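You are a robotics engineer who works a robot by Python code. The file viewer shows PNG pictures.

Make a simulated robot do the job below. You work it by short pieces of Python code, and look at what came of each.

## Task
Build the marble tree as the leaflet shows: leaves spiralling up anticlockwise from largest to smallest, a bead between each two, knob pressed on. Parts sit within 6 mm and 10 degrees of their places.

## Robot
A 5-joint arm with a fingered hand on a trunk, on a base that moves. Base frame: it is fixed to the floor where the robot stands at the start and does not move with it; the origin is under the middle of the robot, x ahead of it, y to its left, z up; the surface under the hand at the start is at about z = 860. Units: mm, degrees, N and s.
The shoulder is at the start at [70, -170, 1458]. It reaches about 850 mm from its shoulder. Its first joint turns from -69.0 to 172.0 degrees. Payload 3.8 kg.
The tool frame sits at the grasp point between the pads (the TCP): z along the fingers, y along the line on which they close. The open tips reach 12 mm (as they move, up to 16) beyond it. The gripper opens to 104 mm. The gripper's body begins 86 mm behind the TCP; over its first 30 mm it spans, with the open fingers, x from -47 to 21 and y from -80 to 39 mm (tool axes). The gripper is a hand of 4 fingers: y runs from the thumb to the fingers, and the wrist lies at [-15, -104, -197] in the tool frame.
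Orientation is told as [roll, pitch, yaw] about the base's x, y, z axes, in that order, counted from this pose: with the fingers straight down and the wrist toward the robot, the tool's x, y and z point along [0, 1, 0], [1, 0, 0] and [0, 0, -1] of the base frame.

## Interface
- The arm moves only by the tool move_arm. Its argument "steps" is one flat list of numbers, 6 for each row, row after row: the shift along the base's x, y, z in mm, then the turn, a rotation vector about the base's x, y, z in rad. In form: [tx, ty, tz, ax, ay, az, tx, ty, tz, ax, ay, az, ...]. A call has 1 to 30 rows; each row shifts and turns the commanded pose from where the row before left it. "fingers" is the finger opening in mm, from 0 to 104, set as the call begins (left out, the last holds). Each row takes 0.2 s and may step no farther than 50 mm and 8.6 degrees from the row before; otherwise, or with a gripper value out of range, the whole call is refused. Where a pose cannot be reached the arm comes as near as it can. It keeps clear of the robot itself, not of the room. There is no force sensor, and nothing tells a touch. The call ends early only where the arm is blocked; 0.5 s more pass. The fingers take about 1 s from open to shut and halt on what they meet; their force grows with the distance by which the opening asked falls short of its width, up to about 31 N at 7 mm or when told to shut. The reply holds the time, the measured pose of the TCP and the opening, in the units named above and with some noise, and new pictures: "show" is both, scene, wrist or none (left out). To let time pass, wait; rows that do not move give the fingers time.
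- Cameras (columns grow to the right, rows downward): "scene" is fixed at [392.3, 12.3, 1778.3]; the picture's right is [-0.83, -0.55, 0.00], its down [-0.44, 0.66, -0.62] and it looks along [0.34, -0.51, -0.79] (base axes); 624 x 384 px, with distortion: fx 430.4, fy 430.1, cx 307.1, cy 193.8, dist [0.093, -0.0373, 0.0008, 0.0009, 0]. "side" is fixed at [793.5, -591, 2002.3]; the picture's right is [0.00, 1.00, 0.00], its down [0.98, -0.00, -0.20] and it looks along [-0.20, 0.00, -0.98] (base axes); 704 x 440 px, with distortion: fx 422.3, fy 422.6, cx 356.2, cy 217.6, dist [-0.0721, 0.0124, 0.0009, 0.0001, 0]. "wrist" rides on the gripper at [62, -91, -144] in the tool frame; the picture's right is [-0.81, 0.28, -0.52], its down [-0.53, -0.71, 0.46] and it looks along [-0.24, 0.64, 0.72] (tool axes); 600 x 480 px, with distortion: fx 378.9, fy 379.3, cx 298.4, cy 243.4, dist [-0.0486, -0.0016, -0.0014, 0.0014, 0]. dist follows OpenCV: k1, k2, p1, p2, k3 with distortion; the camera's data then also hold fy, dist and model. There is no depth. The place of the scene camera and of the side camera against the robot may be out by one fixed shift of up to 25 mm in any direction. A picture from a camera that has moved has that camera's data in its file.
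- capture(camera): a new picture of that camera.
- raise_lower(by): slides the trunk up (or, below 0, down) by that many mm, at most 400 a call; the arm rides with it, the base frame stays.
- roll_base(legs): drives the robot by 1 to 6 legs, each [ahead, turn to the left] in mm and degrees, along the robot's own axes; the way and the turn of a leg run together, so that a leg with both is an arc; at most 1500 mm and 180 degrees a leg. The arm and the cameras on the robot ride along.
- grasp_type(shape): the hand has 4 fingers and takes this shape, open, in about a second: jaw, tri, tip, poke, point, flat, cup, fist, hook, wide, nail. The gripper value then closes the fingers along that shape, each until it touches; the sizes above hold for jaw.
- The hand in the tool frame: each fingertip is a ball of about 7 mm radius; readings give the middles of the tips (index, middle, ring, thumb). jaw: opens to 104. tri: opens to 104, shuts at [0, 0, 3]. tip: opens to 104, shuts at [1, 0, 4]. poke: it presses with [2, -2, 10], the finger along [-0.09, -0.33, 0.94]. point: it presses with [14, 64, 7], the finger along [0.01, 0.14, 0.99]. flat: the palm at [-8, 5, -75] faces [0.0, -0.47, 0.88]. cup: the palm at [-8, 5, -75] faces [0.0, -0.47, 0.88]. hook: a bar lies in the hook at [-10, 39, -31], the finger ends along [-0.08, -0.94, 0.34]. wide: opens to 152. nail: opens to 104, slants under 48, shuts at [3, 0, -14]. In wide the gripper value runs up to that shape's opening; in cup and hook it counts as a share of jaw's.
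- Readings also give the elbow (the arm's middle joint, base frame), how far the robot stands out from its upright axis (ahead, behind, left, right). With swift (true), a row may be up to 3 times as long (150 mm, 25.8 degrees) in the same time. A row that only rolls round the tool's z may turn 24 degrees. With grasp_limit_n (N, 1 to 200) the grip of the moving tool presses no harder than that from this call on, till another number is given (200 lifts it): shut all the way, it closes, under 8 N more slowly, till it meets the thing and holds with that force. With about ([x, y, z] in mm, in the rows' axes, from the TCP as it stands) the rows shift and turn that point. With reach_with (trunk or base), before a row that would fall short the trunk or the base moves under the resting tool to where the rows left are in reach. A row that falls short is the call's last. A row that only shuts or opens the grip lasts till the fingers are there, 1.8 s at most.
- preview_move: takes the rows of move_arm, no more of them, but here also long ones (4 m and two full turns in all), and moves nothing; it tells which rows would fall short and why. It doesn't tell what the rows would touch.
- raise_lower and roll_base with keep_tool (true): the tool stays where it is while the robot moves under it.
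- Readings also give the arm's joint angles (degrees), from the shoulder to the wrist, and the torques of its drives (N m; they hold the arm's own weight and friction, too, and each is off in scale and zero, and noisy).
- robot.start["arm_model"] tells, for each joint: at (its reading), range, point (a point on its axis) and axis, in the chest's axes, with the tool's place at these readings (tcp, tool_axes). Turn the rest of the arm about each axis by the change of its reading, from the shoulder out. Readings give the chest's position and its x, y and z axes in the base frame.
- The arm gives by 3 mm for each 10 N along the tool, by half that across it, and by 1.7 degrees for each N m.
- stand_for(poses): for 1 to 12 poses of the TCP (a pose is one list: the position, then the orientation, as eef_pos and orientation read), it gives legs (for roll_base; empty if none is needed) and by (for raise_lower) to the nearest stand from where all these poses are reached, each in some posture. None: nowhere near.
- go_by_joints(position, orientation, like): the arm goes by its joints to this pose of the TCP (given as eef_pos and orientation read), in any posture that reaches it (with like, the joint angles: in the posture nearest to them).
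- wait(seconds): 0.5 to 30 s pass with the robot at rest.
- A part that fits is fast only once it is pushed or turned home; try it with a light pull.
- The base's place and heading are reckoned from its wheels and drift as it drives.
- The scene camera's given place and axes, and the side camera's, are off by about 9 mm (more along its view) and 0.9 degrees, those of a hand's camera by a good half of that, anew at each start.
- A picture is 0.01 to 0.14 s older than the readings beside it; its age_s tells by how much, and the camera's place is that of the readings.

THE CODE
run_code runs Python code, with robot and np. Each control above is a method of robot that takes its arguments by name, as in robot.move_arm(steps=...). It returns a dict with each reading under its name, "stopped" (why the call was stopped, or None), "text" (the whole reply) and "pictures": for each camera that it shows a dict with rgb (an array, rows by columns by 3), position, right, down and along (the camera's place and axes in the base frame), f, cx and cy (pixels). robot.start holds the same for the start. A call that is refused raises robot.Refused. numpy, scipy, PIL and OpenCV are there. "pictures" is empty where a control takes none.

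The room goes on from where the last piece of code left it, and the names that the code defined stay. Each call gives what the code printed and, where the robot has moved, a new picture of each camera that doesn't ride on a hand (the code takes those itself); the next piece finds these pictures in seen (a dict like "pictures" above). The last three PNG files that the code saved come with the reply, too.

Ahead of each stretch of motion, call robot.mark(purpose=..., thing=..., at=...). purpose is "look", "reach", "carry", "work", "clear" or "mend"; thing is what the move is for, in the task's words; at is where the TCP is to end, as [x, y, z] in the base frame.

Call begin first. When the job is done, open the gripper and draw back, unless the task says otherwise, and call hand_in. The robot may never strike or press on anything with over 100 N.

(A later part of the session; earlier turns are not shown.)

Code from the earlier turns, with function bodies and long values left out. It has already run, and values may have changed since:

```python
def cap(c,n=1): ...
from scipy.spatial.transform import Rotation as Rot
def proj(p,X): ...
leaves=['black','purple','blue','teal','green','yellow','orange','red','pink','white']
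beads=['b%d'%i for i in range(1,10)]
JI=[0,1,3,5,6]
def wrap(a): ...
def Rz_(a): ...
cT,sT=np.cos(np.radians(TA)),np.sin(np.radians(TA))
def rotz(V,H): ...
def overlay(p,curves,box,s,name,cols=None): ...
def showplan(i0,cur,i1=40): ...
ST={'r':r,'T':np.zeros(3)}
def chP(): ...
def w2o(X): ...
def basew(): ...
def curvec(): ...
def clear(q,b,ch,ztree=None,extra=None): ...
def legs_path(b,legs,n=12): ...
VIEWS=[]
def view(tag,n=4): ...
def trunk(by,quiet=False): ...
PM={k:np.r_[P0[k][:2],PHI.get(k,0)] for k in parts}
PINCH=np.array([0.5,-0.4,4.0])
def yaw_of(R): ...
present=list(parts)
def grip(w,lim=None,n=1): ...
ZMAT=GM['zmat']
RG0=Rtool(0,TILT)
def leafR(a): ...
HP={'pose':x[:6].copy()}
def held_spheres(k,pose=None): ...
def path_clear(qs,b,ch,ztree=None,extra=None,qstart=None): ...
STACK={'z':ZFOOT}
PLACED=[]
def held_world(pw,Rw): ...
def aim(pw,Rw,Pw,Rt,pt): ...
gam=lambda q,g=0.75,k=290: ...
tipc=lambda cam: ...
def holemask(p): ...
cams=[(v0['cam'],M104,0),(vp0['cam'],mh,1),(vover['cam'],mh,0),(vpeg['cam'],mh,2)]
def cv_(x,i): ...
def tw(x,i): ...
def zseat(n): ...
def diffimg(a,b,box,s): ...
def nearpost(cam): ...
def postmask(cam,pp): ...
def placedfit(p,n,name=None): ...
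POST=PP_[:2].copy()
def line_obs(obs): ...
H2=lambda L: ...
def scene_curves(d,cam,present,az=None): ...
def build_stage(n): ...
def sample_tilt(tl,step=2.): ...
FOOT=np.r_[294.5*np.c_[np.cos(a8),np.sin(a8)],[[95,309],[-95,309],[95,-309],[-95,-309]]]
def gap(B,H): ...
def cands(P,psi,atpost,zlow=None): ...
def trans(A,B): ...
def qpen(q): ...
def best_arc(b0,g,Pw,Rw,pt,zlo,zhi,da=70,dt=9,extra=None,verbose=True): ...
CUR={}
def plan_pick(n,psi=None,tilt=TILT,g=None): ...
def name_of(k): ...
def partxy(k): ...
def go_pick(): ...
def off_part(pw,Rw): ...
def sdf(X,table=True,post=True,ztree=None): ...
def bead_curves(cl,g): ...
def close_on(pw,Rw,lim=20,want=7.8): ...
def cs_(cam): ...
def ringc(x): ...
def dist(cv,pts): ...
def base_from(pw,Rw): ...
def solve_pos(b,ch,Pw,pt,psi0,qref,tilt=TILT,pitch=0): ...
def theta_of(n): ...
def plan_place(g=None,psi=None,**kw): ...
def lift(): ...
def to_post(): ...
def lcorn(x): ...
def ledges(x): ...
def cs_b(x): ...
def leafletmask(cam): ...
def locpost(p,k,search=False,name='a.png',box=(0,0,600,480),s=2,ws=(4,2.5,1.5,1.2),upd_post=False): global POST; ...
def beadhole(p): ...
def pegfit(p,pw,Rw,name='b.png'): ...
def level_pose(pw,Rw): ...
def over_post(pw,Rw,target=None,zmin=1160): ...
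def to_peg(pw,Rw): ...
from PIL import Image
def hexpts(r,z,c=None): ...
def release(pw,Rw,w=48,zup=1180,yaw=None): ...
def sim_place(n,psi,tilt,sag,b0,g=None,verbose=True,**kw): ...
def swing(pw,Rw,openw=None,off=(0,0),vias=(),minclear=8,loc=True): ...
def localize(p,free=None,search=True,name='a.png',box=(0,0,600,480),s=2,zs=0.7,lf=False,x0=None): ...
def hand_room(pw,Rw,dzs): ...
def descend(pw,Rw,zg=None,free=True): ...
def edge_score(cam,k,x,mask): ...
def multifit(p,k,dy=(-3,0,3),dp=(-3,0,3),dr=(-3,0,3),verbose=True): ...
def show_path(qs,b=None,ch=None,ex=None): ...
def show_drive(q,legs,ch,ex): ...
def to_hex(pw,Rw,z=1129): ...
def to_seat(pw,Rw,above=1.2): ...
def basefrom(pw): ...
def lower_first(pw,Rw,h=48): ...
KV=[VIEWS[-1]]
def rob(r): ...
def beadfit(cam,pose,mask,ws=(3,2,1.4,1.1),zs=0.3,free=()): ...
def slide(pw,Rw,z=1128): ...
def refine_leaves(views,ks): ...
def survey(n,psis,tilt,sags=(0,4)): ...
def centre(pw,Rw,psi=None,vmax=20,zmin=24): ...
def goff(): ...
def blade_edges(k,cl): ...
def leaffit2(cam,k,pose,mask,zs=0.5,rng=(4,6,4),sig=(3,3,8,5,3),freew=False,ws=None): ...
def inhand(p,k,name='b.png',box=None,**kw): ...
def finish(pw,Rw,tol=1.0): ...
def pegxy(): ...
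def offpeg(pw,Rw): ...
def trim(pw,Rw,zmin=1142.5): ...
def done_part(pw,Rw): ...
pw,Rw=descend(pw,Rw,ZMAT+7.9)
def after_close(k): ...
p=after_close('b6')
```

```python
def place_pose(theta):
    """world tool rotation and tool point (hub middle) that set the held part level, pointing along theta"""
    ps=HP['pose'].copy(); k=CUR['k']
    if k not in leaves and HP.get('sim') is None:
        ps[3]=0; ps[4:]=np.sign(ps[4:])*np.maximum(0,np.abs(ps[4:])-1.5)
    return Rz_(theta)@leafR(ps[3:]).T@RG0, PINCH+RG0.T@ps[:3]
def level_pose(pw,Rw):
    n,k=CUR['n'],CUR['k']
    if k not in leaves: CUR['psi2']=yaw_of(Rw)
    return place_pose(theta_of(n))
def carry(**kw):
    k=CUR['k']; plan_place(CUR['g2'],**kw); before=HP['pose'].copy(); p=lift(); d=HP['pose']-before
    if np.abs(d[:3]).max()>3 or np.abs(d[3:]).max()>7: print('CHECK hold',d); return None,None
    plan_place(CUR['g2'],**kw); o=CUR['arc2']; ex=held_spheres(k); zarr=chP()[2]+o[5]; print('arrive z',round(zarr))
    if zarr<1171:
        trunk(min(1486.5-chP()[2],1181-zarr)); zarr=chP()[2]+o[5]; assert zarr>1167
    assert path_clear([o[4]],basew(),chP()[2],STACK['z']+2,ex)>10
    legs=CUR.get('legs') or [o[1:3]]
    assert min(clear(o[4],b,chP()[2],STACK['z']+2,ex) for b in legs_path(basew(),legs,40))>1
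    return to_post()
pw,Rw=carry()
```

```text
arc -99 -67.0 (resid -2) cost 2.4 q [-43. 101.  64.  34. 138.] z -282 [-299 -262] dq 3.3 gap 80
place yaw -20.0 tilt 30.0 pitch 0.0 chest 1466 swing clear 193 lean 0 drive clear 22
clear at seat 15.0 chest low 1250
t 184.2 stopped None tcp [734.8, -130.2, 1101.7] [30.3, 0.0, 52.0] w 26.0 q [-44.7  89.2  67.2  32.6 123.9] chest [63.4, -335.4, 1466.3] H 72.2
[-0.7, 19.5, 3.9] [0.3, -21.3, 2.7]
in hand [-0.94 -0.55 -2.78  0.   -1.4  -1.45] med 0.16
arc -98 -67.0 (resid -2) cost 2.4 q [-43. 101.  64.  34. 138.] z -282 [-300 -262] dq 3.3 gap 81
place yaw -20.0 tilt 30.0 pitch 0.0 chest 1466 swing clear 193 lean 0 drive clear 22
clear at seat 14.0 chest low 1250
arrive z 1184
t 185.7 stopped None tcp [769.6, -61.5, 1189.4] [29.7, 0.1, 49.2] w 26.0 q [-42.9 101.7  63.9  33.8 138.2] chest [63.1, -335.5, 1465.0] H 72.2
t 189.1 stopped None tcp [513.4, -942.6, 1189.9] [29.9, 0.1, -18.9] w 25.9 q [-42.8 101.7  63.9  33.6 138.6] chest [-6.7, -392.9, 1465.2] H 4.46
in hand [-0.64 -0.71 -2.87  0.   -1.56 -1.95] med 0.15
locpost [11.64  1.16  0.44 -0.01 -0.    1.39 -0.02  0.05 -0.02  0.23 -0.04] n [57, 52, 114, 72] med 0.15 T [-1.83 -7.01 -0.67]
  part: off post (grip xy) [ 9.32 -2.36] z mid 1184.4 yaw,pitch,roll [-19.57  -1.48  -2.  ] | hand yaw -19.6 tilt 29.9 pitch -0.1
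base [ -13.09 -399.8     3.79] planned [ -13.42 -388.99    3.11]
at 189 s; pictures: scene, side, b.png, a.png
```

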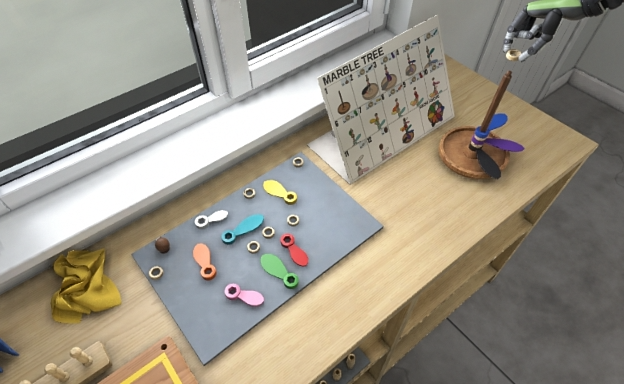

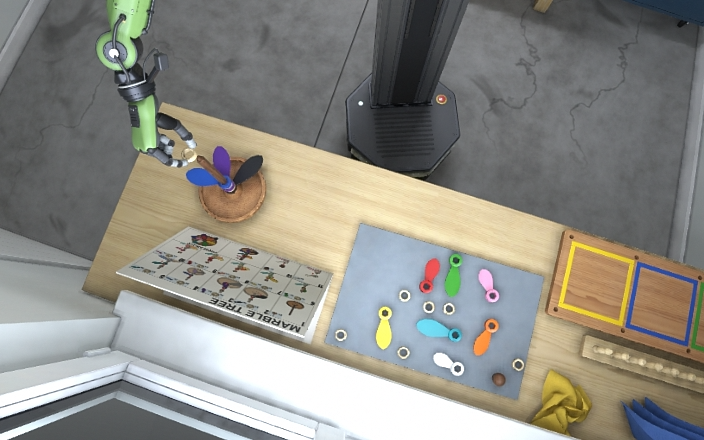

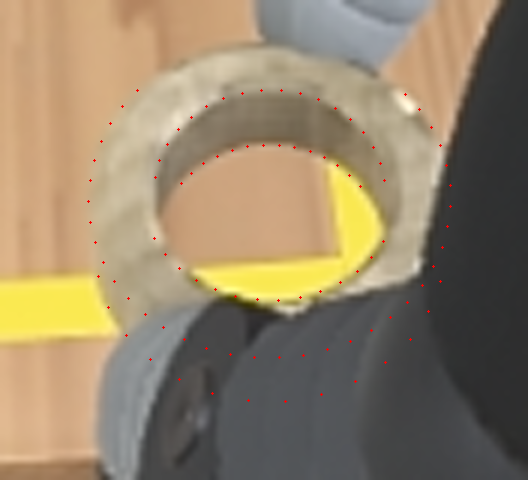

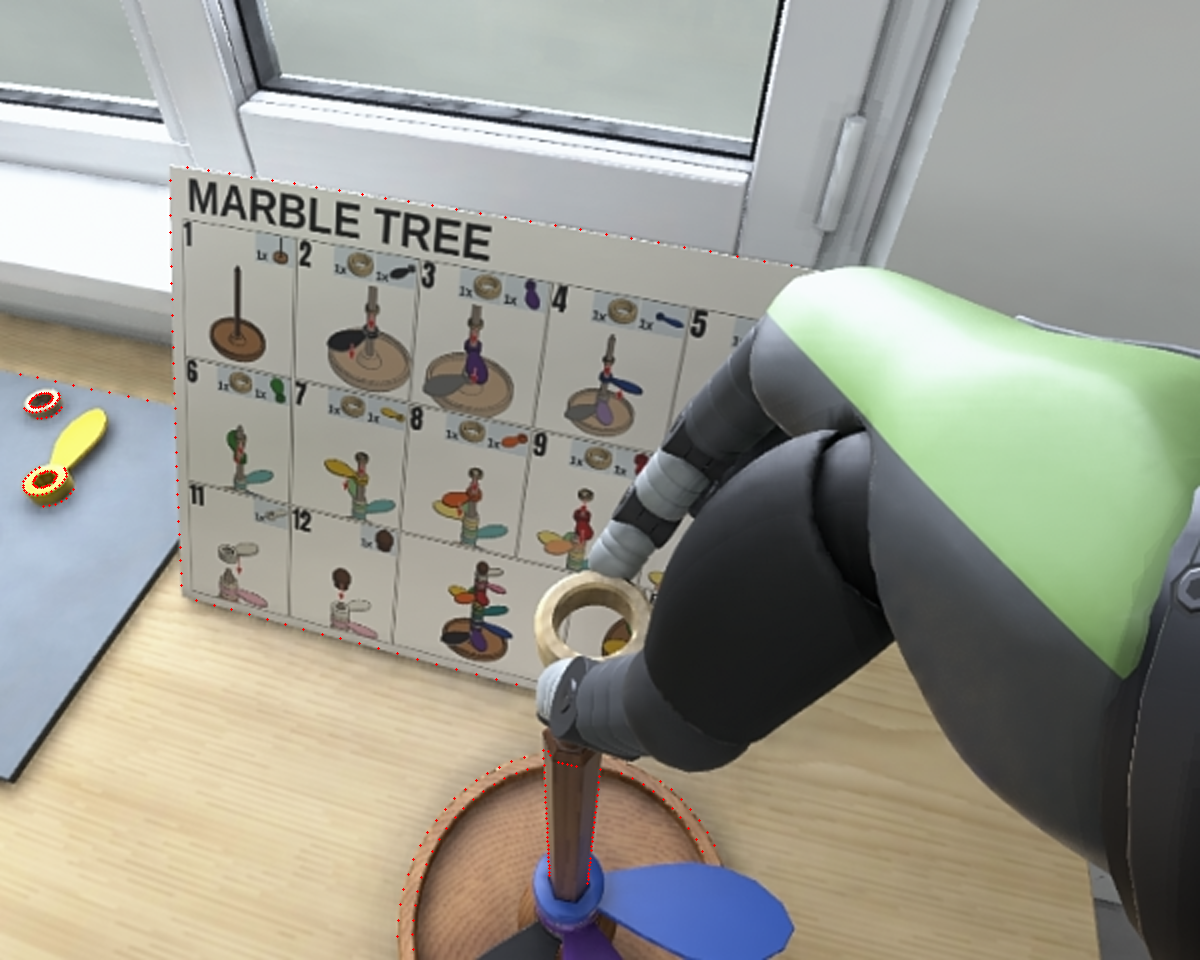

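```python
def onto_peg(pw,Rw):
    c,R=held_world(pw,Rw); a=Rot.from_matrix(R).as_euler('ZYX',degrees=True); k=CUR['k']
    if np.linalg.norm(c[:2]-POST)>1.8 or np.abs(a[1:]).max()>3 or (k in leaves and abs(wrap(a[0]-theta_of(CUR['n'])))>3):
        tg=POST+rotz(np.array([0,-0.4]),yaw_of(Rw)); Rt,pt=level_pose(pw,Rw); q,z=aim(pw,Rw,tg,Rt,pt)
        if z<1161:
            up=min(1486.5-chP()[2],1166-z); print('raise first',up); trunk(up); p=view(k+' raised',6); pw,Rw=locpost(p,k,name=None)
        pw,Rw=over_post(pw,Rw,tg)
    return to_peg(pw,Rw)
pw,Rw=onto_peg(pw,Rw); print(offpeg(pw,Rw))
```

```text
aim [-42.74  99.78  65.64  32.11 136.98] 1169.655367966664
t 189.9 stopped None tcp [504.9, -937.7, 1175.6] [30.5, -0.1, -18.7] w 25.7 q [-42.6  99.7  65.7  32.1 136.8] chest [-8.4, -392.6, 1464.0] H 4.47
in hand [-0.27 -0.33 -2.4   0.   -0.5   0.2 ] med 0.13
locpost [ 0.48  0.12  0.6  -0.05 -0.02 -0.02  0.28 -0.11 -0.02  0.15 -0.04] n [38, 46, 116, 74] med 0.18 T [-1.26 -6.58 -0.69]
  part: off post (grip xy) [ 0.33 -0.01] z mid 1170.0 yaw,pitch,roll [-19.46  -0.67   0.65] | hand yaw -19.5 tilt 30.4 pitch 0.2
t 190.8 stopped None tcp [505.2, -938.3, 1154.0] [30.3, -0.1, -18.8] w 25.0 q [-42.6  99.7  65.6  32.2 136.7] chest [-7.4, -392.2, 1444.2] H 4.47
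in hand [-0.44 -0.23 -2.57  0.    0.01 -0.94] med 0.27
locpost [ 0.09 -0.03  0.9  -0.01 -0.05  0.06  0.51 -0.32  0.03 -0.03 -0.06] n [31, 43, 114, 75] med 0.16 T [-2.74 -6.84 -0.62]
  part: off post (grip xy) [-0.11 -0.29] z mid 1150.0 yaw,pitch,roll [-19.4   -0.17  -0.6 ] | hand yaw -19.4 tilt 30.3 pitch 0.2
  peg: n 25 part off peg (grip xy) [ 0.49 -0.13]
[ 0.34 -0.17]
at 191 s; pictures: scene, side, b.png
```

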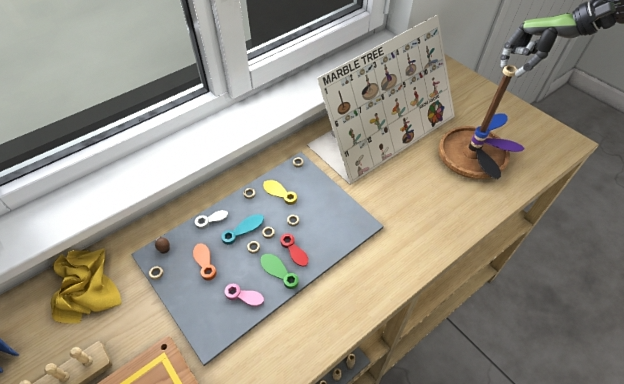

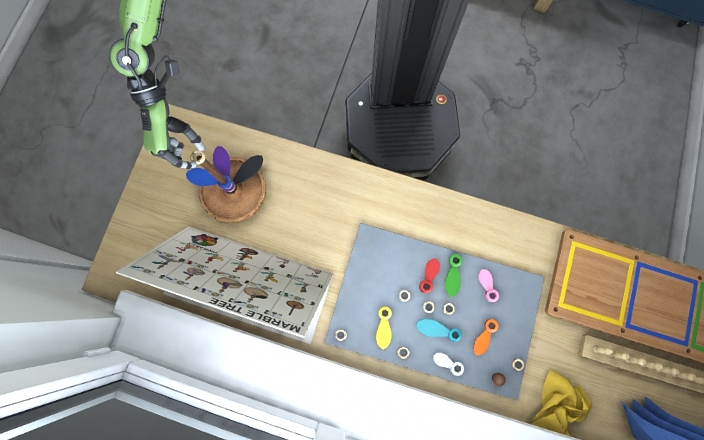

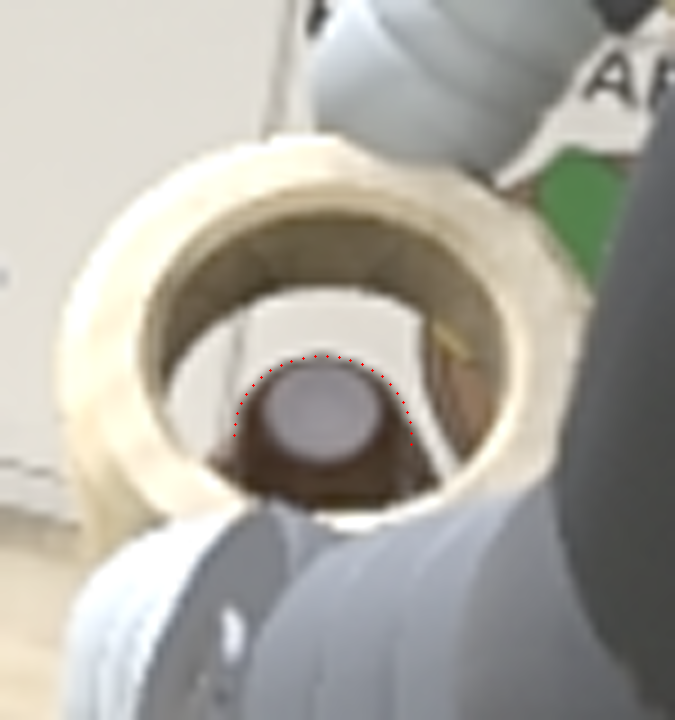

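```python
pw,Rw=finish(pw,Rw)
```

```text
t 191.8 stopped None tcp [506.0, -938.8, 1137.7] [30.5, -0.2, -18.8] w 23.9 q [-42.5 100.   65.2  32.6 137. ] chest [-10.3, -391.5, 1423.9] H 4.47
in hand [ 0.14  0.49 -2.7   0.    1.65 -4.38] med 0.35
  shift in hand [ 0.58  0.72 -0.13 -0.    1.64 -3.44]
locpost [ 0.61 -0.02  0.57 -0.03 -0.06 -0.05  0.81 -1.25 -1.28  1.08  0.32] n [26, 38, 108, 77] med 0.17 T [-2.09 -5.16 -0.68]
  part: off post (grip xy) [0.28 1.97] z mid 1132.3 yaw,pitch,roll [-19.45   1.35  -3.93] | hand yaw -19.5 tilt 30.5 pitch 0.3
  tq [ 2.21  8.74 -0.23 -0.04 -0.15]
CHECK before sliding on
at 192 s; pictures: scene, side, b.png
```

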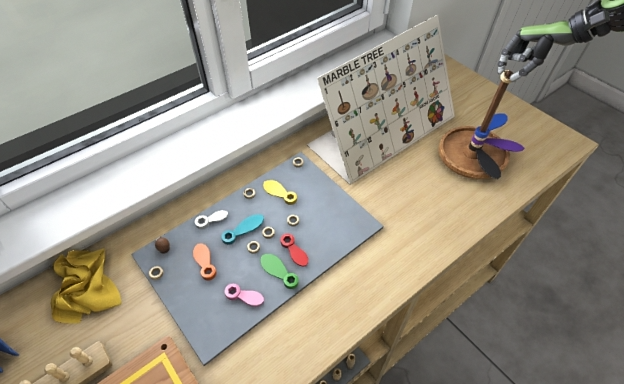

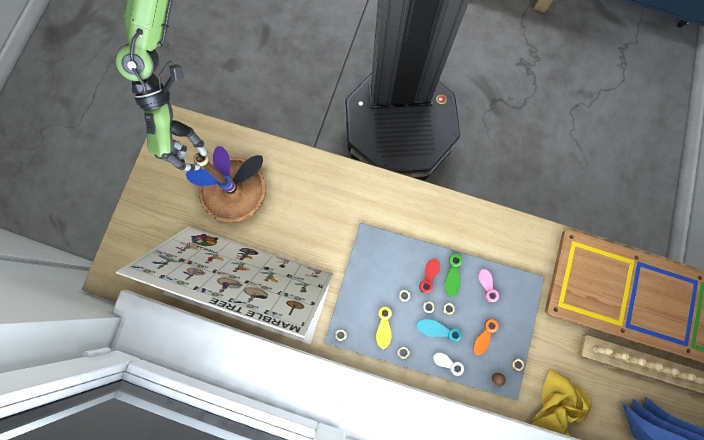

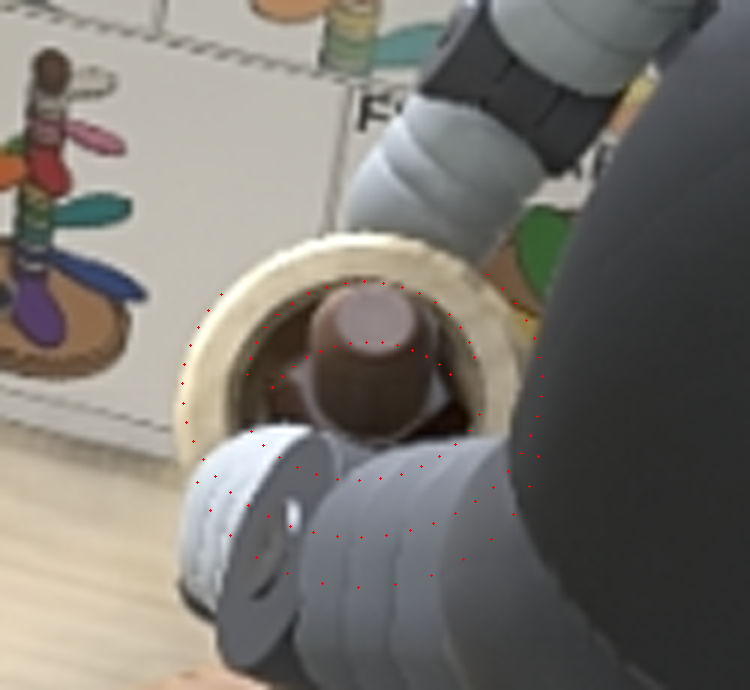

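```python
for v in VIEWS[-4:]: print(v['tag'],v['r']['fingertips'][0],v['r']['fingertips'][3],np.array(v['r']['joint torques'])[JI],v['r'].get('eef_pos'))
p=view('b6 caught',10); pa=VIEWS[-3]; print(pa['tag'])
im=np.hstack([gam(pa,.7)['rgb'][240:400,230:390],gam(p,.7)['rgb'][240:400,230:390]])
Image.fromarray(np.clip(im,0,255).astype(np.uint8)).resize((1600,800),Image.BICUBIC).save('c.png')
sc=np.mean([robot.capture(camera='scene')['pictures']['scene']['rgb'].astype(float) for i in range(8)],0)
sd=np.mean([robot.capture(camera='side')['pictures']['side']['rgb'].astype(float) for i in range(8)],0)
im=np.hstack([sc[40:110,475:545],sd[125:195,168:238]]); Image.fromarray(np.clip(im,0,255).astype(np.uint8)).resize((1540,770),Image.BICUBIC).save('a.png')
```

```text
b6 at post [-0.7, 19.5, 3.9] [0.3, -21.3, 2.7] [ 7.1  12.89 -2.23  0.1   0.2 ] [513.4, -942.6, 1189.9]
b6 over [-0.7, 19.5, 3.9] [0.7, -20.5, 1.5] [ 7.64 12.94 -2.08  0.23  0.24] [504.9, -937.7, 1175.6]
b6 peg [-0.7, 19.5, 3.9] [1.3, -21.0, 2.3] [ 7.16 12.09 -1.68  0.06  0.16] [505.2, -938.3, 1154.0]
b6 hex [0.3, 18.0, 4.0] [4.1, -17.1, 2.4] [ 2.21  8.74 -0.23 -0.04 -0.15] [506.0, -938.8, 1137.7]
b6 peg
at 192 s; pictures: c.png, a.png
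```

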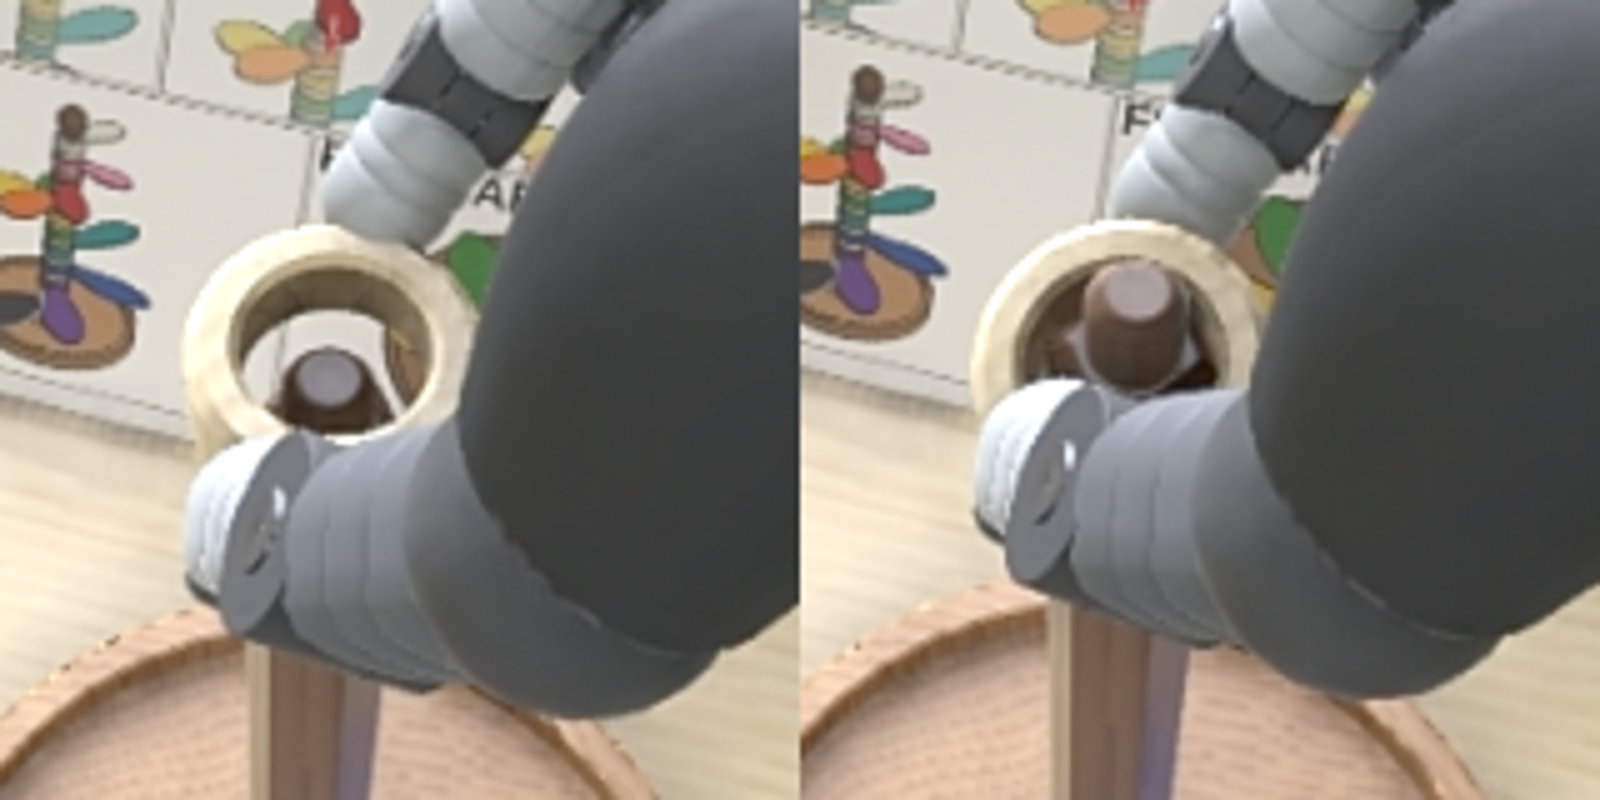

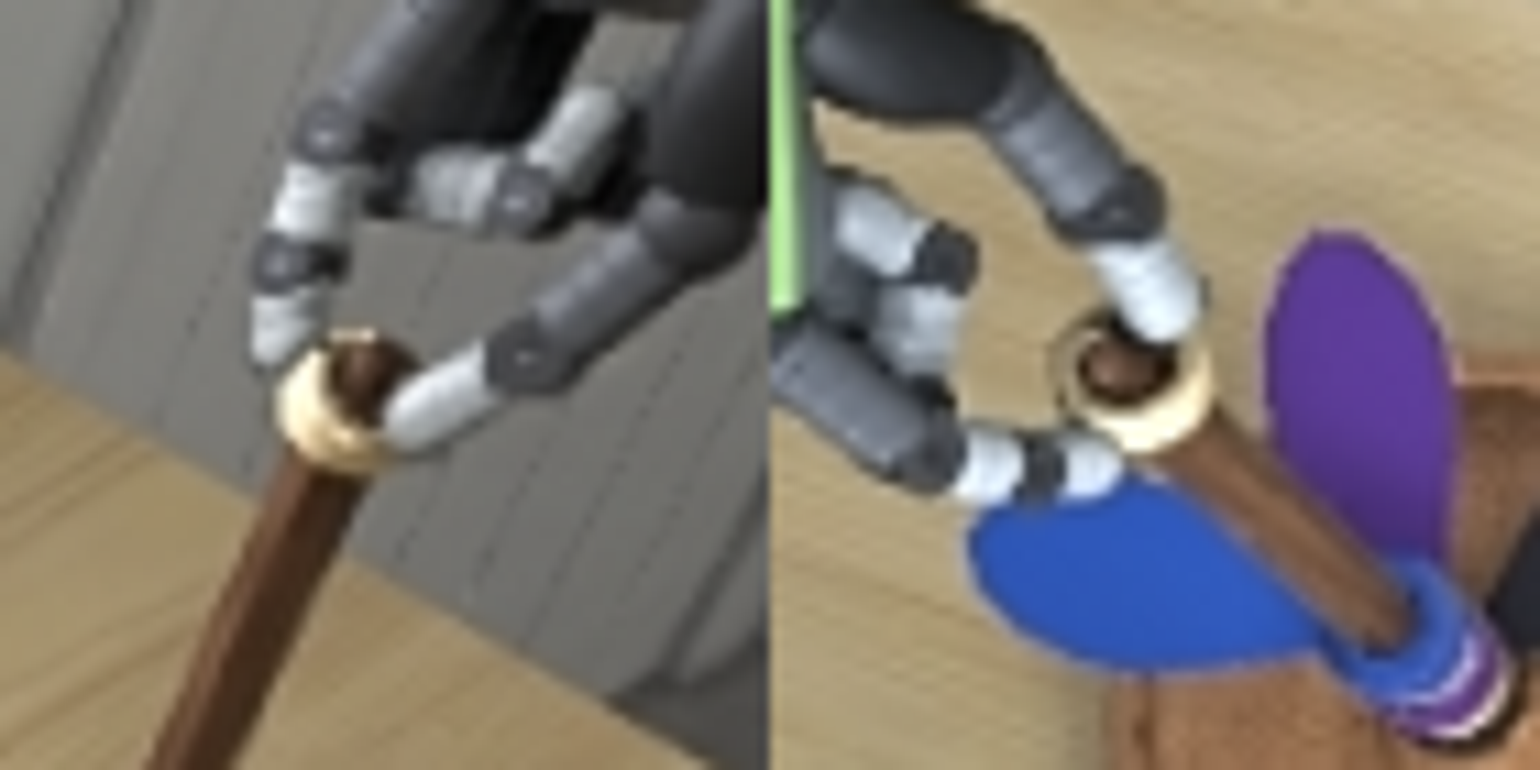

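```python
robot.mark(purpose="mend",thing=name_of('b6'),at=[float(v) for v in ST['r']['eef_pos']])
grip(27.5,5)
p=view('b6 eased',10)
im=np.hstack([gam(VIEWS[-2],.7)['rgb'][240:400,230:390],gam(p,.7)['rgb'][240:400,230:390]])
Image.fromarray(np.clip(im,0,255).astype(np.uint8)).resize((1600,800),Image.BICUBIC).save('c.png')
def sideviews():
    sc=cap('scene',8)['rgb']; sd=cap('side',8)['rgb']
    im=np.hstack([sc[40:180,440:560],sd[100:240,160:280]]); Image.fromarray(np.clip(im,0,255).astype(np.uint8)).resize((1440,840),Image.BICUBIC).save('a.png')
sideviews()
```

```text
t 193.3 stopped None tcp [505.2, -939.5, 1134.6] [30.5, -0.1, -18.8] w 26.7 q [-42.6  99.7  65.5  32.3 136.7] chest [-7.9, -393.4, 1422.0] H 4.48
tips [-0.2, 21.0, 4.0] [-0.1, -21.9, 3.7] tq [7.63, 13.18, 1.05, -2.08, 0.23, 0.2, 0.23]
at 193 s; pictures: scene, side, c.png, a.png
```

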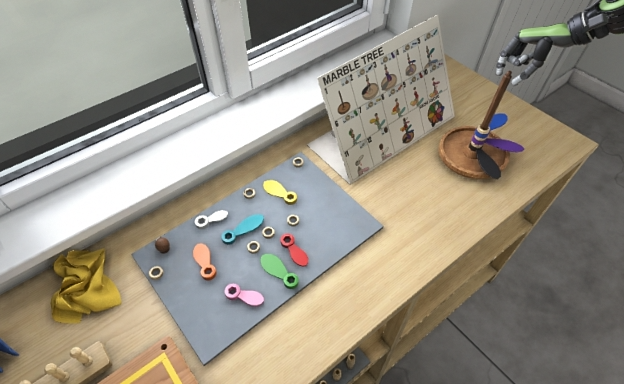

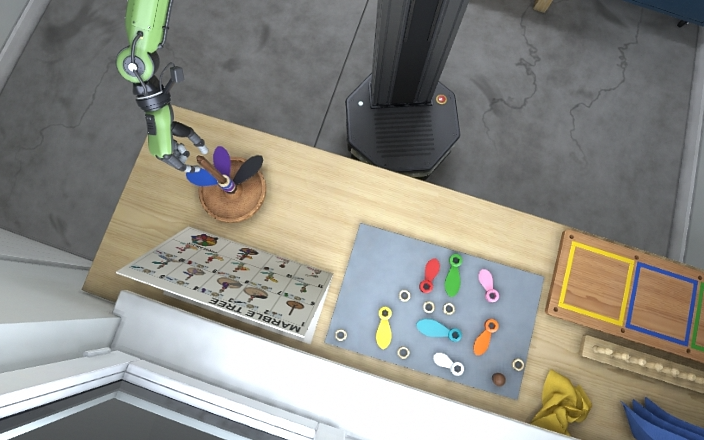

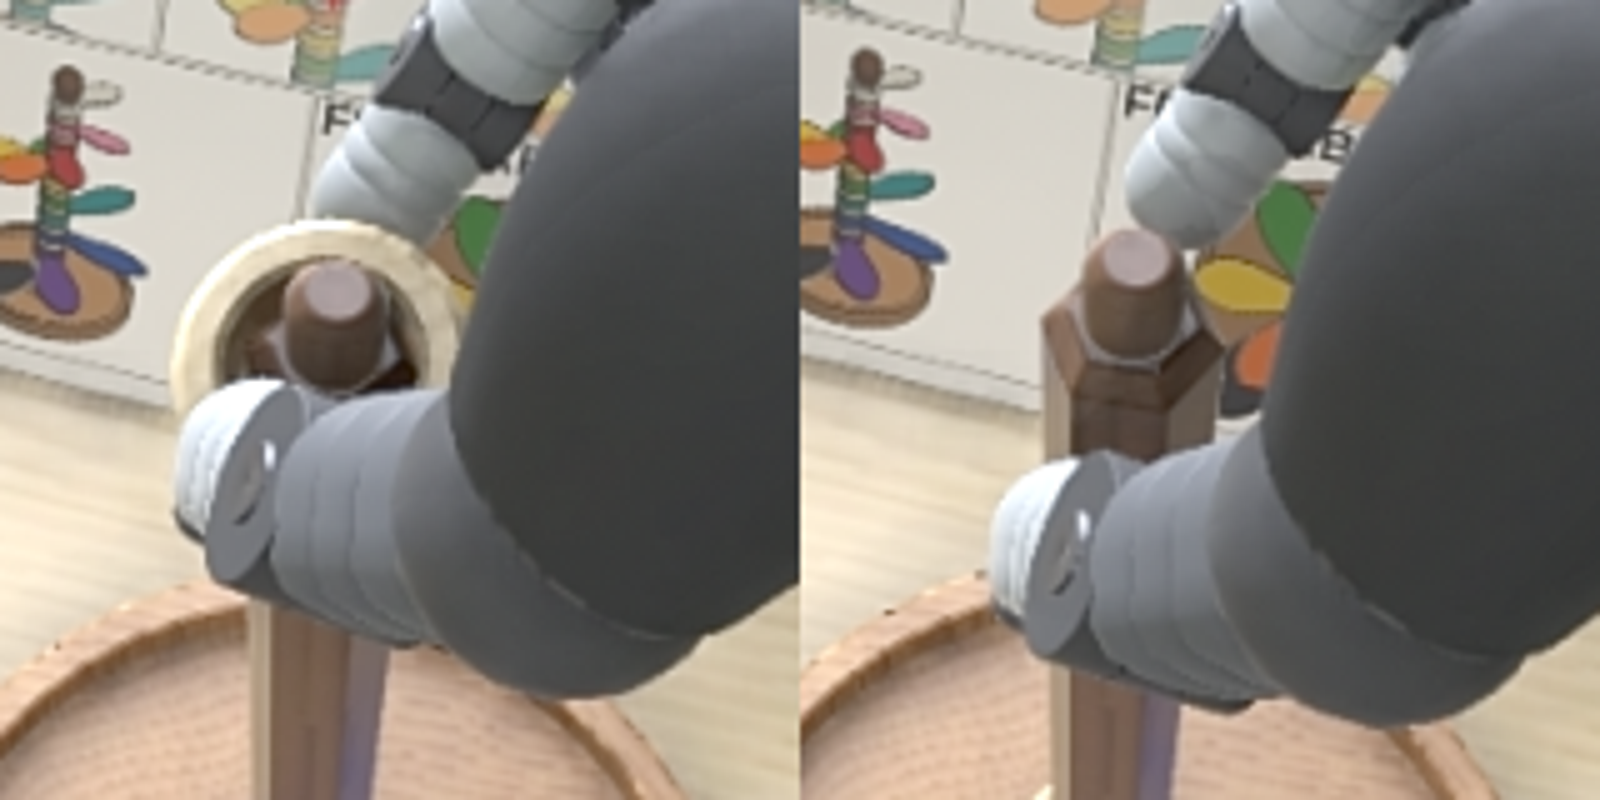

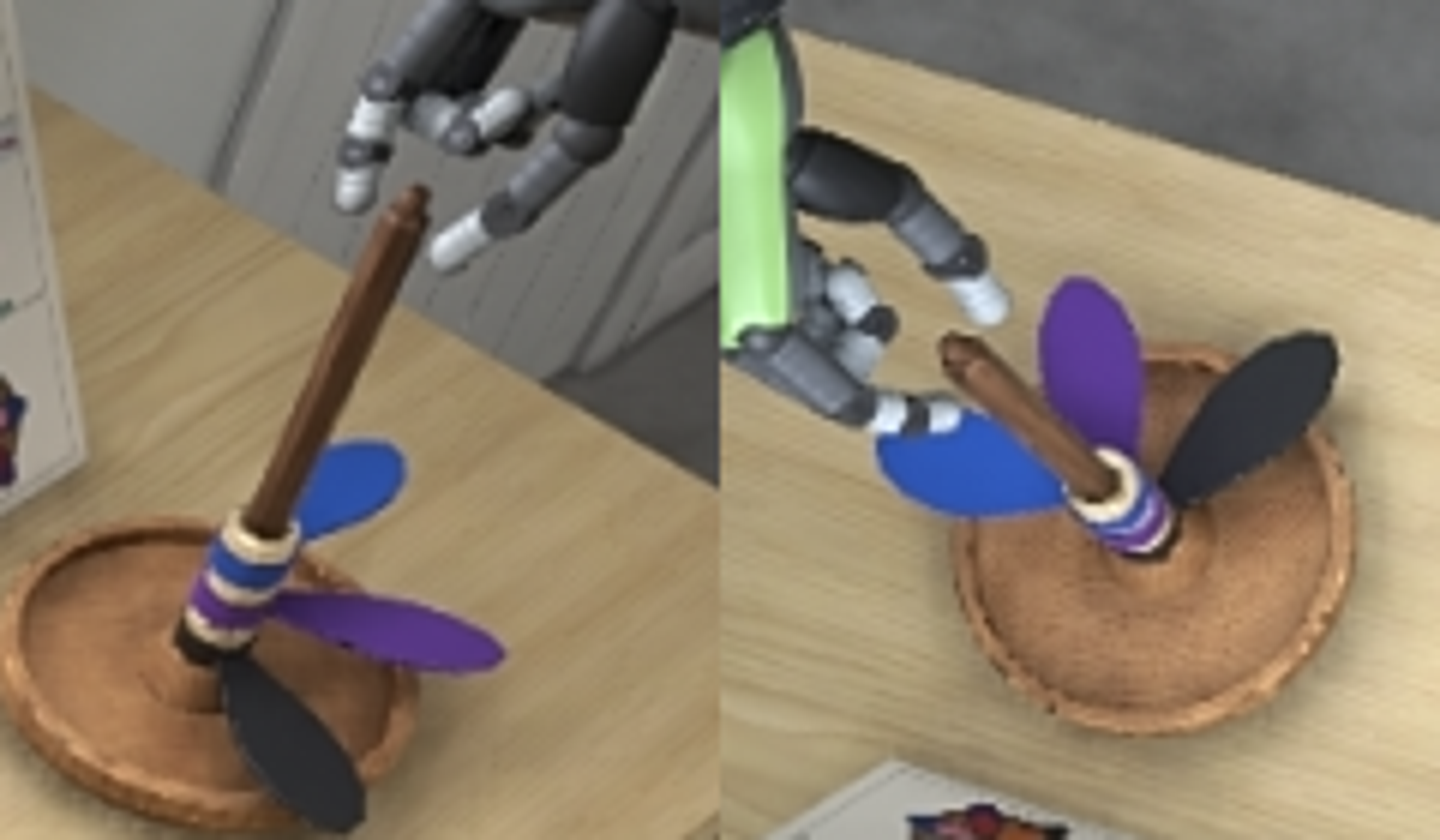

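```python
HP['k']=None; PLACED.append(('b6',zseat(5),0)); STACK['z']=zseat(5)+11
pw,Rw=locpost(p,None,name=None); pp=pw+Rw@PINCH
robot.mark(purpose="clear",thing=name_of('b6'),at=[float(v) for v in np.r_[w2o(pw[:2]),pw[2]+1180-pp[2]]])
trunk(1180-pp[2]); p=view('b6 left',8); pw,Rw=locpost(p,None,name='a.png',box=(180,330,420,480),s=5); placedfit(p,4); print(PINCH)
showplan(12,curvec(),20); survey(6,(-15,-10,-5),34)
```

```text
locpost [ 0.65 -0.95  0.32 -0.02 -0.02  0.02  0.15 -0.2   0.04  0.17  0.02] n [49, 45, 106, 77] med 0.18 T [-1.97 -6.12 -0.65]
t 194.5 stopped None tcp [505.8, -939.1, 1182.1] [30.6, -0.1, -18.7] w 27.0 q [-42.6  99.7  65.5  32.4 136.7] chest [-6.9, -393.9, 1468.9] H 4.47
locpost [ 0.57 -0.59  0.61 -0.02 -0.03  0.04  0.38 -0.44 -0.02  0.13  0.05] n [37, 47, 116, 73] med 0.17 T [-2.4  -6.59 -0.62]
placed blue z mid 954.4 (due 954.0) yaw 257.3 (due 256.7) pitch 3.5 roll 0.6 med 0.17
[ 0.5 -0.4  4. ]
teal   pick  uvH [ 160. -294.   74.] ch 1332.0 q [-40.  68.  38.  18. 143.] psi -6.0 tag -90.0 rel [ 199. -789. -453.] arc [115.  70.   5.]
teal   place uvH [  74. -936.   56.] ch 1282.0 q [-47.  95.  50.  64. 114.] psi 57.0 tag -90.0 rel [ 364. -594. -302.] arc [-650.  -18.   -2.]
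b4     pick  uvH [ 193. -370.   66.] ch 1240.0 q [-44.  85.  50.  45. 123.] psi 40.0 tag 0.0 rel [ 345. -652. -361.] arc [580.  10.   1.]
b4     place uvH [ 179. -395.    0.] ch 1299.0 q [-44. 100.  68.  46. 120.] psi 0.0 tag 0.0 rel [ 433. -521. -305.] arc [-30. -66.  -5.]
green  pick  uvH [ 192. -377.   68.] ch 1326.0 q [-50.  78.  68.  38. 105.] psi 56.0 tag -125.0 rel [ 300. -540. -447.] arc [23. 68.  1.]
green  place uvH [ 113. -931.   62.] ch 1306.0 q [-54.  95.  43.  83.  97.] psi 82.0 tag -125.0 rel [ 287. -591. -301.] arc [-560.   -6.    1.]
b3     pick  uvH [ 197. -414.   66.] ch 1234.0 q [-44.  85.  48.  48. 123.] psi 40.0 tag 0.0 rel [ 338. -661. -355.] arc [524.   4.  -1.]
b3     place uvH [ 196. -405.  -13.] ch 1308.0 q [-42. 112. 103.  -8. 152.] psi -40.0 tag 0.0 rel [ 525. -396. -289.] arc [  6. -79.   7.]
arc 62 70.5 (resid 5) cost 3.1 q [-44.  74.  45.   7. 160.] z -411 [-432 -391] dq 3.7 gap 98
teal psi -15 tag -90.0 drive clear 28 swing clear 123 fingers 13.0 hover z 1057
     psi -15 tilt 34 sag 0 -> place yaw 47.6 tilt 33.0 pitch -0.0 arc -604 -18.5 (resid -19) cost 2.9 q [-44.  93.  48.  62. 121.] z -296 [-319 -269] dq 3.6 gap 107
     psi -15 tilt 34 sag 4 -> place yaw 47.6 tilt 29.0 pitch -0.1 arc -630 -18.5 (resid -19) cost 3.0 q [-45.  96.  52.  55. 121.] z -297 [-319 -271] dq 3.6 gap 107
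arc 89 62.6 (resid 5) cost 3.1 q [-43.  79.  56.   5. 155.] z -398 [-414 -380] dq 3.1 gap 80
teal psi -10 tag -90.0 drive clear 27 swing clear 132 fingers 12.9 hover z 1071
     psi -10 tilt 34 sag 0 -> place yaw 52.6 tilt 33.0 pitch -0.1 arc -621 -6.1 (resid -46) cost 3.8 q [-46.  90.  38.  72. 118.] z -292 [-318 -259] dq 4.4 gap 91
     psi -10 tilt 34 sag 4 -> place yaw 52.6 tilt 29.0 pitch -0.5 arc -612 -8.3 (resid -46) cost 3.8 q [-47.  93.  41.  69. 116.] z -291 [-317 -259] dq 4.5 gap 91
arc 106 70.5 (resid 5) cost 3.1 q [-35.  66.  34.  22. 142.] z -447 [-468 -426] dq 4.6 gap 77
teal psi -5 tag -90.0 drive clear 28 swing clear 105 fingers 11.7 hover z 1022
     psi -5 tilt 34 sag 0 -> place yaw 57.6 tilt 33.0 pitch -0.2 arc -623 -18.5 (resid -1) cost 3.0 q [-47.  94.  47.  71. 115.] z -289 [-313 -261] dq 3.9 gap 84
     psi -5 tilt 34 sag 4 -> place yaw 57.6 tilt 29.1 pitch -0.9 arc -650 -18.5 (resid -1) cost 2.9 q [-48.  97.  50.  64. 115.] z -293 [-316 -267] dq 3.9 gap 84
at 194 s; pictures: scene, side, a.png
```

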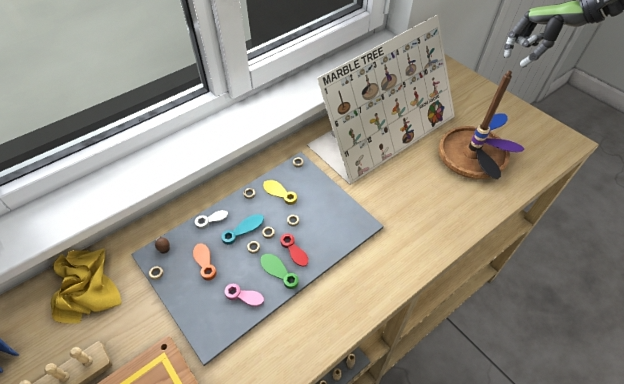

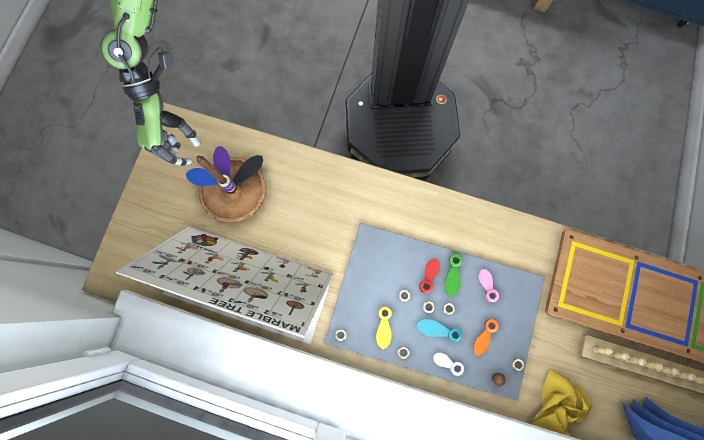

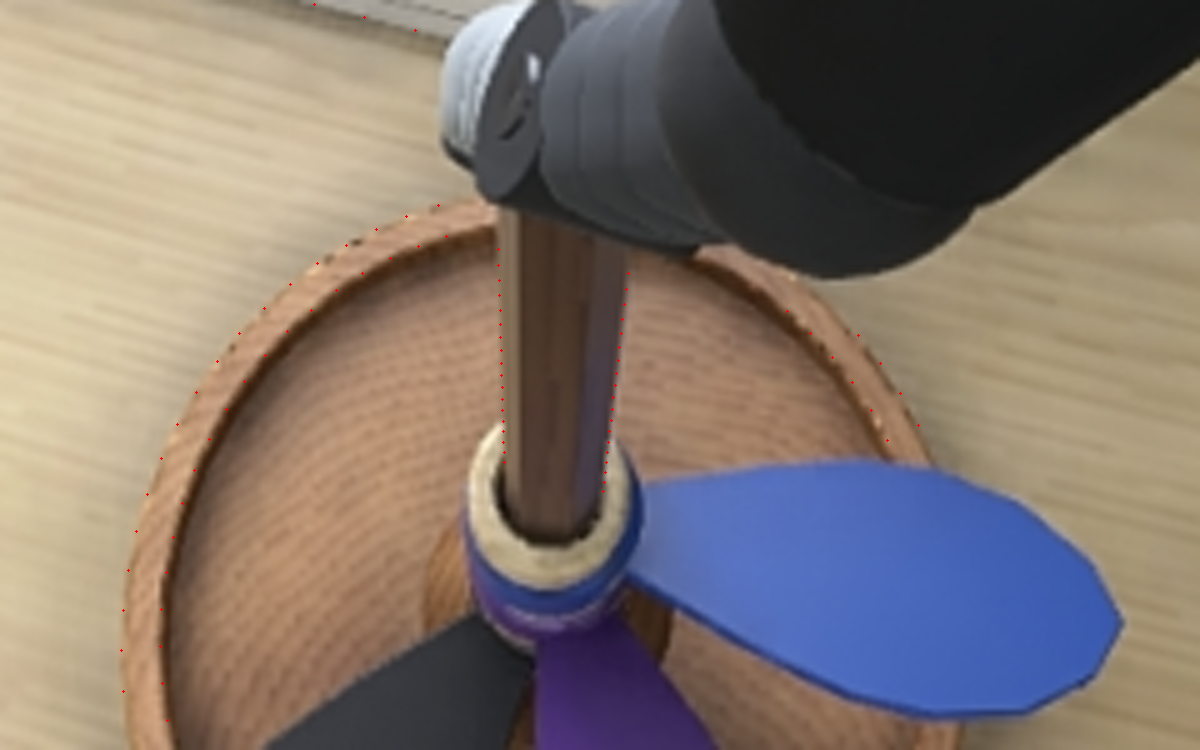

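```python
print(type(cams), [k for k in cams] if isinstance(cams,dict) else len(cams)); print(FOOT.round())
def fixedcam(c,n=4):
    p=cap(c,n); return p
def w_uv(u,v): return np.array([u*sT+v*cT,-u*cT+v*sT])
def foot_pts(b):
    F=np.r_[FOOT,FOOT[:1]]; P=np.concatenate([np.linspace(F[i],F[i+1],12) for i in range(len(FOOT))]); return np.c_[rotz(P,b[2])+b[:2],np.full(len(P),60)]
ps=fixedcam('side'); pc=fixedcam('scene')
B=[basew(),np.r_[w_uv(74,-936),56],np.r_[w_uv(113,-931),62]]
overlay(ps,[proj(ps,foot_pts(b)) for b in B],(0,0,704,440),2,'a.png',cols=[(255,0,0),(0,255,255),(0,255,0)])
overlay(pc,[proj(pc,foot_pts(b)) for b in B],(0,0,624,384),2,'b.png',cols=[(255,0,0),(0,255,255),(0,255,0)]);
```

```text
<class 'list'> 4
[[ 272.  113.]
 [ 113.  272.]
 [-113.  272.]
 [-272.  113.]
 [-272. -113.]
 [-113. -272.]
 [ 113. -272.]
 [ 272. -113.]
 [  95.  309.]
 [ -95.  309.]
 [  95. -309.]
 [ -95. -309.]]
at 194 s; pictures: a.png, b.png
```

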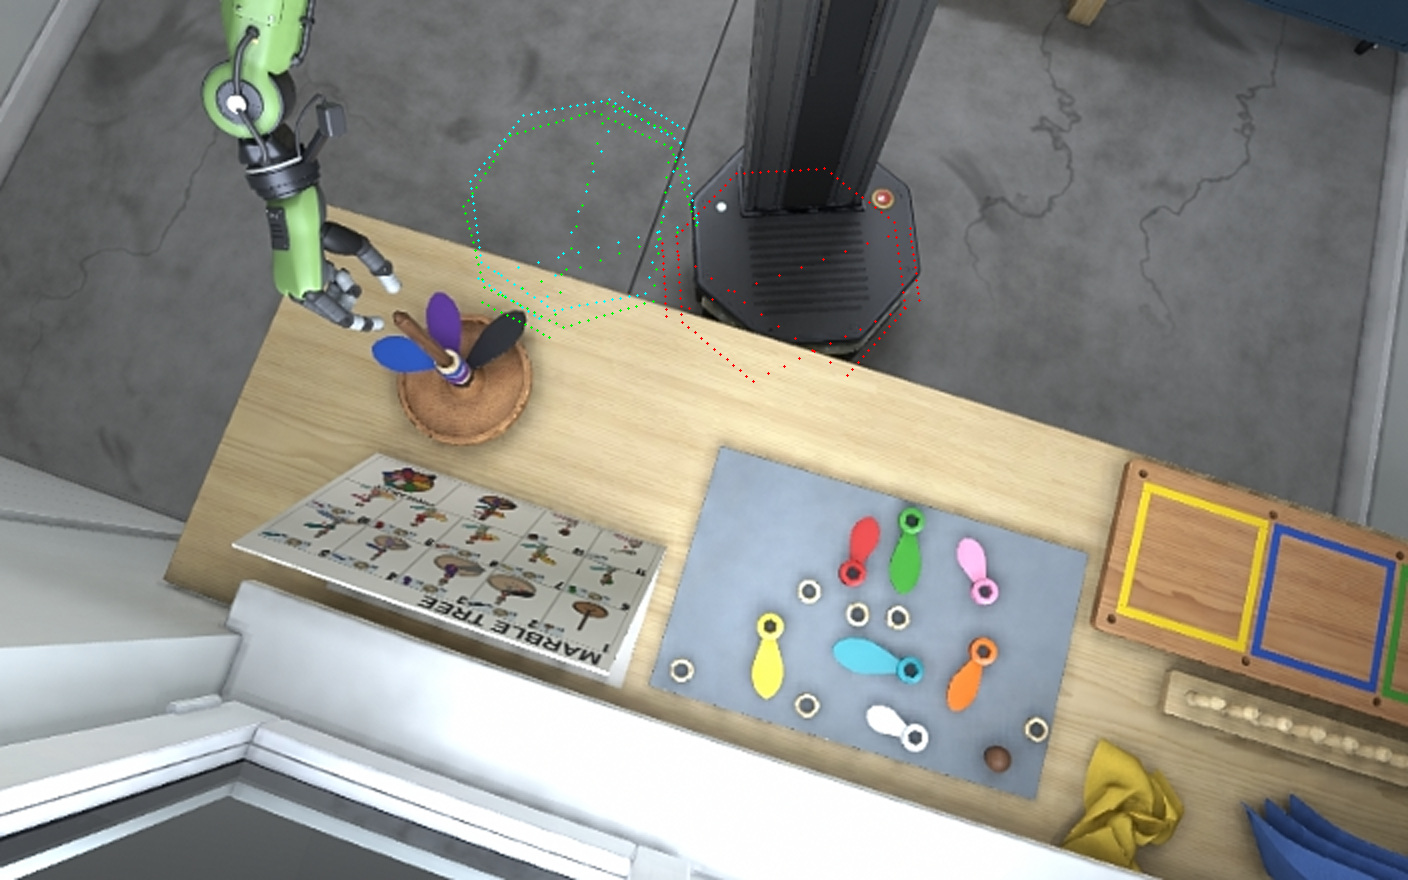

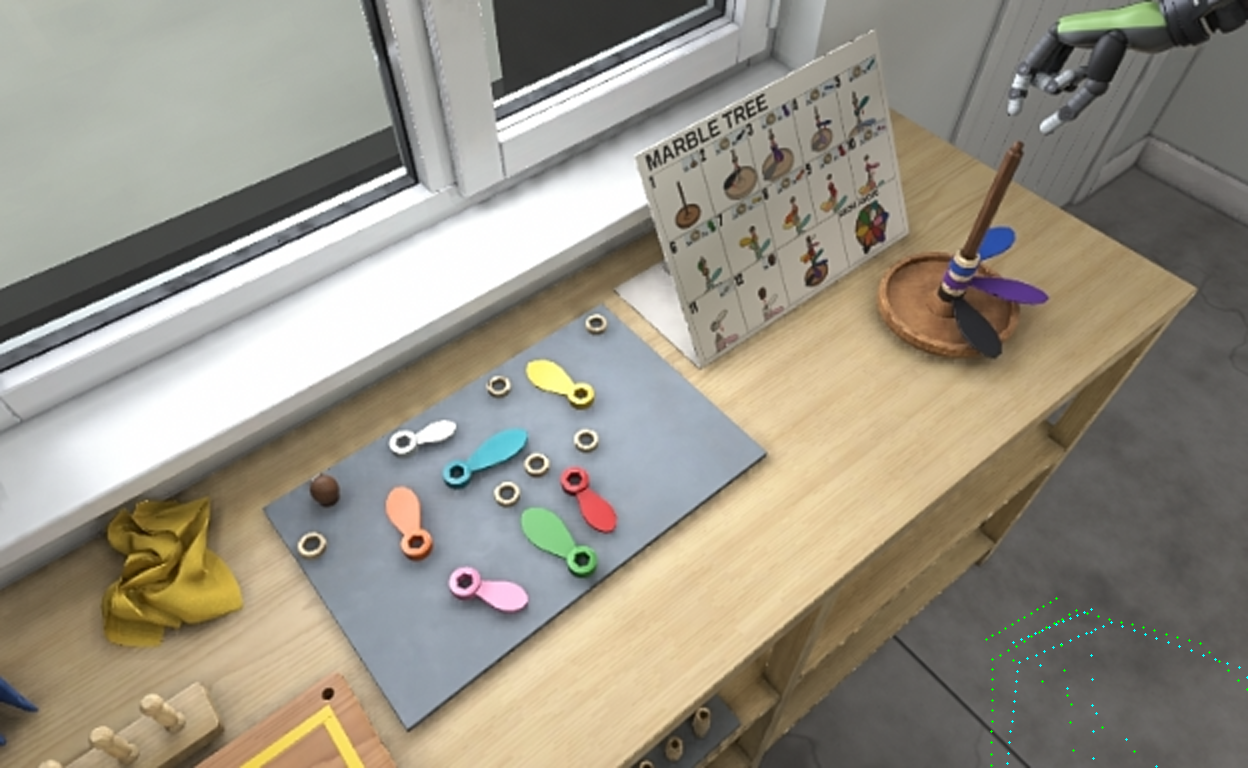

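```python
def goff(pre=True):
    e=np.array([1.0,0.2] if CUR['k'] in beads else [0.6,0.6])-(np.array([0.3,0.7]) if pre else 0)
    return rotz(e,CUR['psi'])
def reach(openw=None,**kw):
    k=CUR['k']; pw,Rw=go_pick(); KV.append(VIEWS[-1]); pw,Rw=lower_first(pw,Rw)
    pw,Rw=swing(pw,Rw,openw=openw or (44 if k in beads else 47),off=goff(),**kw); KV.append(VIEWS[-1]); return pw,Rw
plan_pick(6,-7,34); pw,Rw=reach()
```

```text
arc 89 62.6 (resid 5) cost 3.1 q [-42.  79.  54.   9. 153.] z -393 [-410 -375] dq 3.1 gap 80
teal psi -7 tag -90.0 drive clear 27 swing clear 135 fingers 12.2 hover z 1076
t 198.1 stopped None tcp [776.0, -122.8, 1182.8] [30.4, -0.1, 45.0] w 27.0 q [-42.6  99.6  65.6  32.1 136.6] chest [60.6, -342.8, 1473.1] H 68.35
loc [ 8.22 -8.35 -0.25 -0.02  0.02 -1.2   0.    0.    0.  ] n 68 med 0.23 T [ 8.73  1.3  -1.82] pinch [ 778.7  -144.18 1179.56] yaw 43.2 tilt 30.4 pitch 0.1
base [  58.42 -343.25   66.53] planned [  55.38 -351.84   66.48]
lower by -154 clear 22 end above mat 48 dq [  1. -22. -13. -22.  14.]
t 200.4 stopped None tcp [776.1, -124.5, 1028.9] [30.3, -0.2, 45.0] w 27.0 q [-42.6  99.6  65.6  32.  136.6] chest [59.9, -342.9, 1318.8] H 68.35
loc [0.32 0.23 0.19 0.   0.01 0.07 0.   0.   0.  ] n 38 med 0.18 T [ 8.86  0.53 -1.74] pinch [ 778.6  -145.11 1025.96] yaw 43.2 tilt 30.3 pitch 0.2
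  pinch off part (grip xy) [ 65.97 218.22] above mat 155.6
to [-41.64  77.85  52.7    9.81 151.15] hover z 919 clear 23
t 202.5 stopped None tcp [881.7, -325.9, 919.8] [34.4, -0.1, -5.0] w 46.0 q [-41.1  77.4  52.3  10.4 150.6] chest [61.9, -344.2, 1317.4] H 68.35
loc [ 0.86 -1.65 -0.03  0.02 -0.02  0.22  0.    0.    0.  ] n 191 med 0.23 T [ 8.39 -4.41 -1.53] pinch [ 881.37 -351.33  916.82] yaw -6.6 tilt 34.4 pitch 0.1
  pinch off part (grip xy) [ 1.53 -1.9 ] above mat 46.5
at 203 s; pictures: scene, side, a.png, b.png
```

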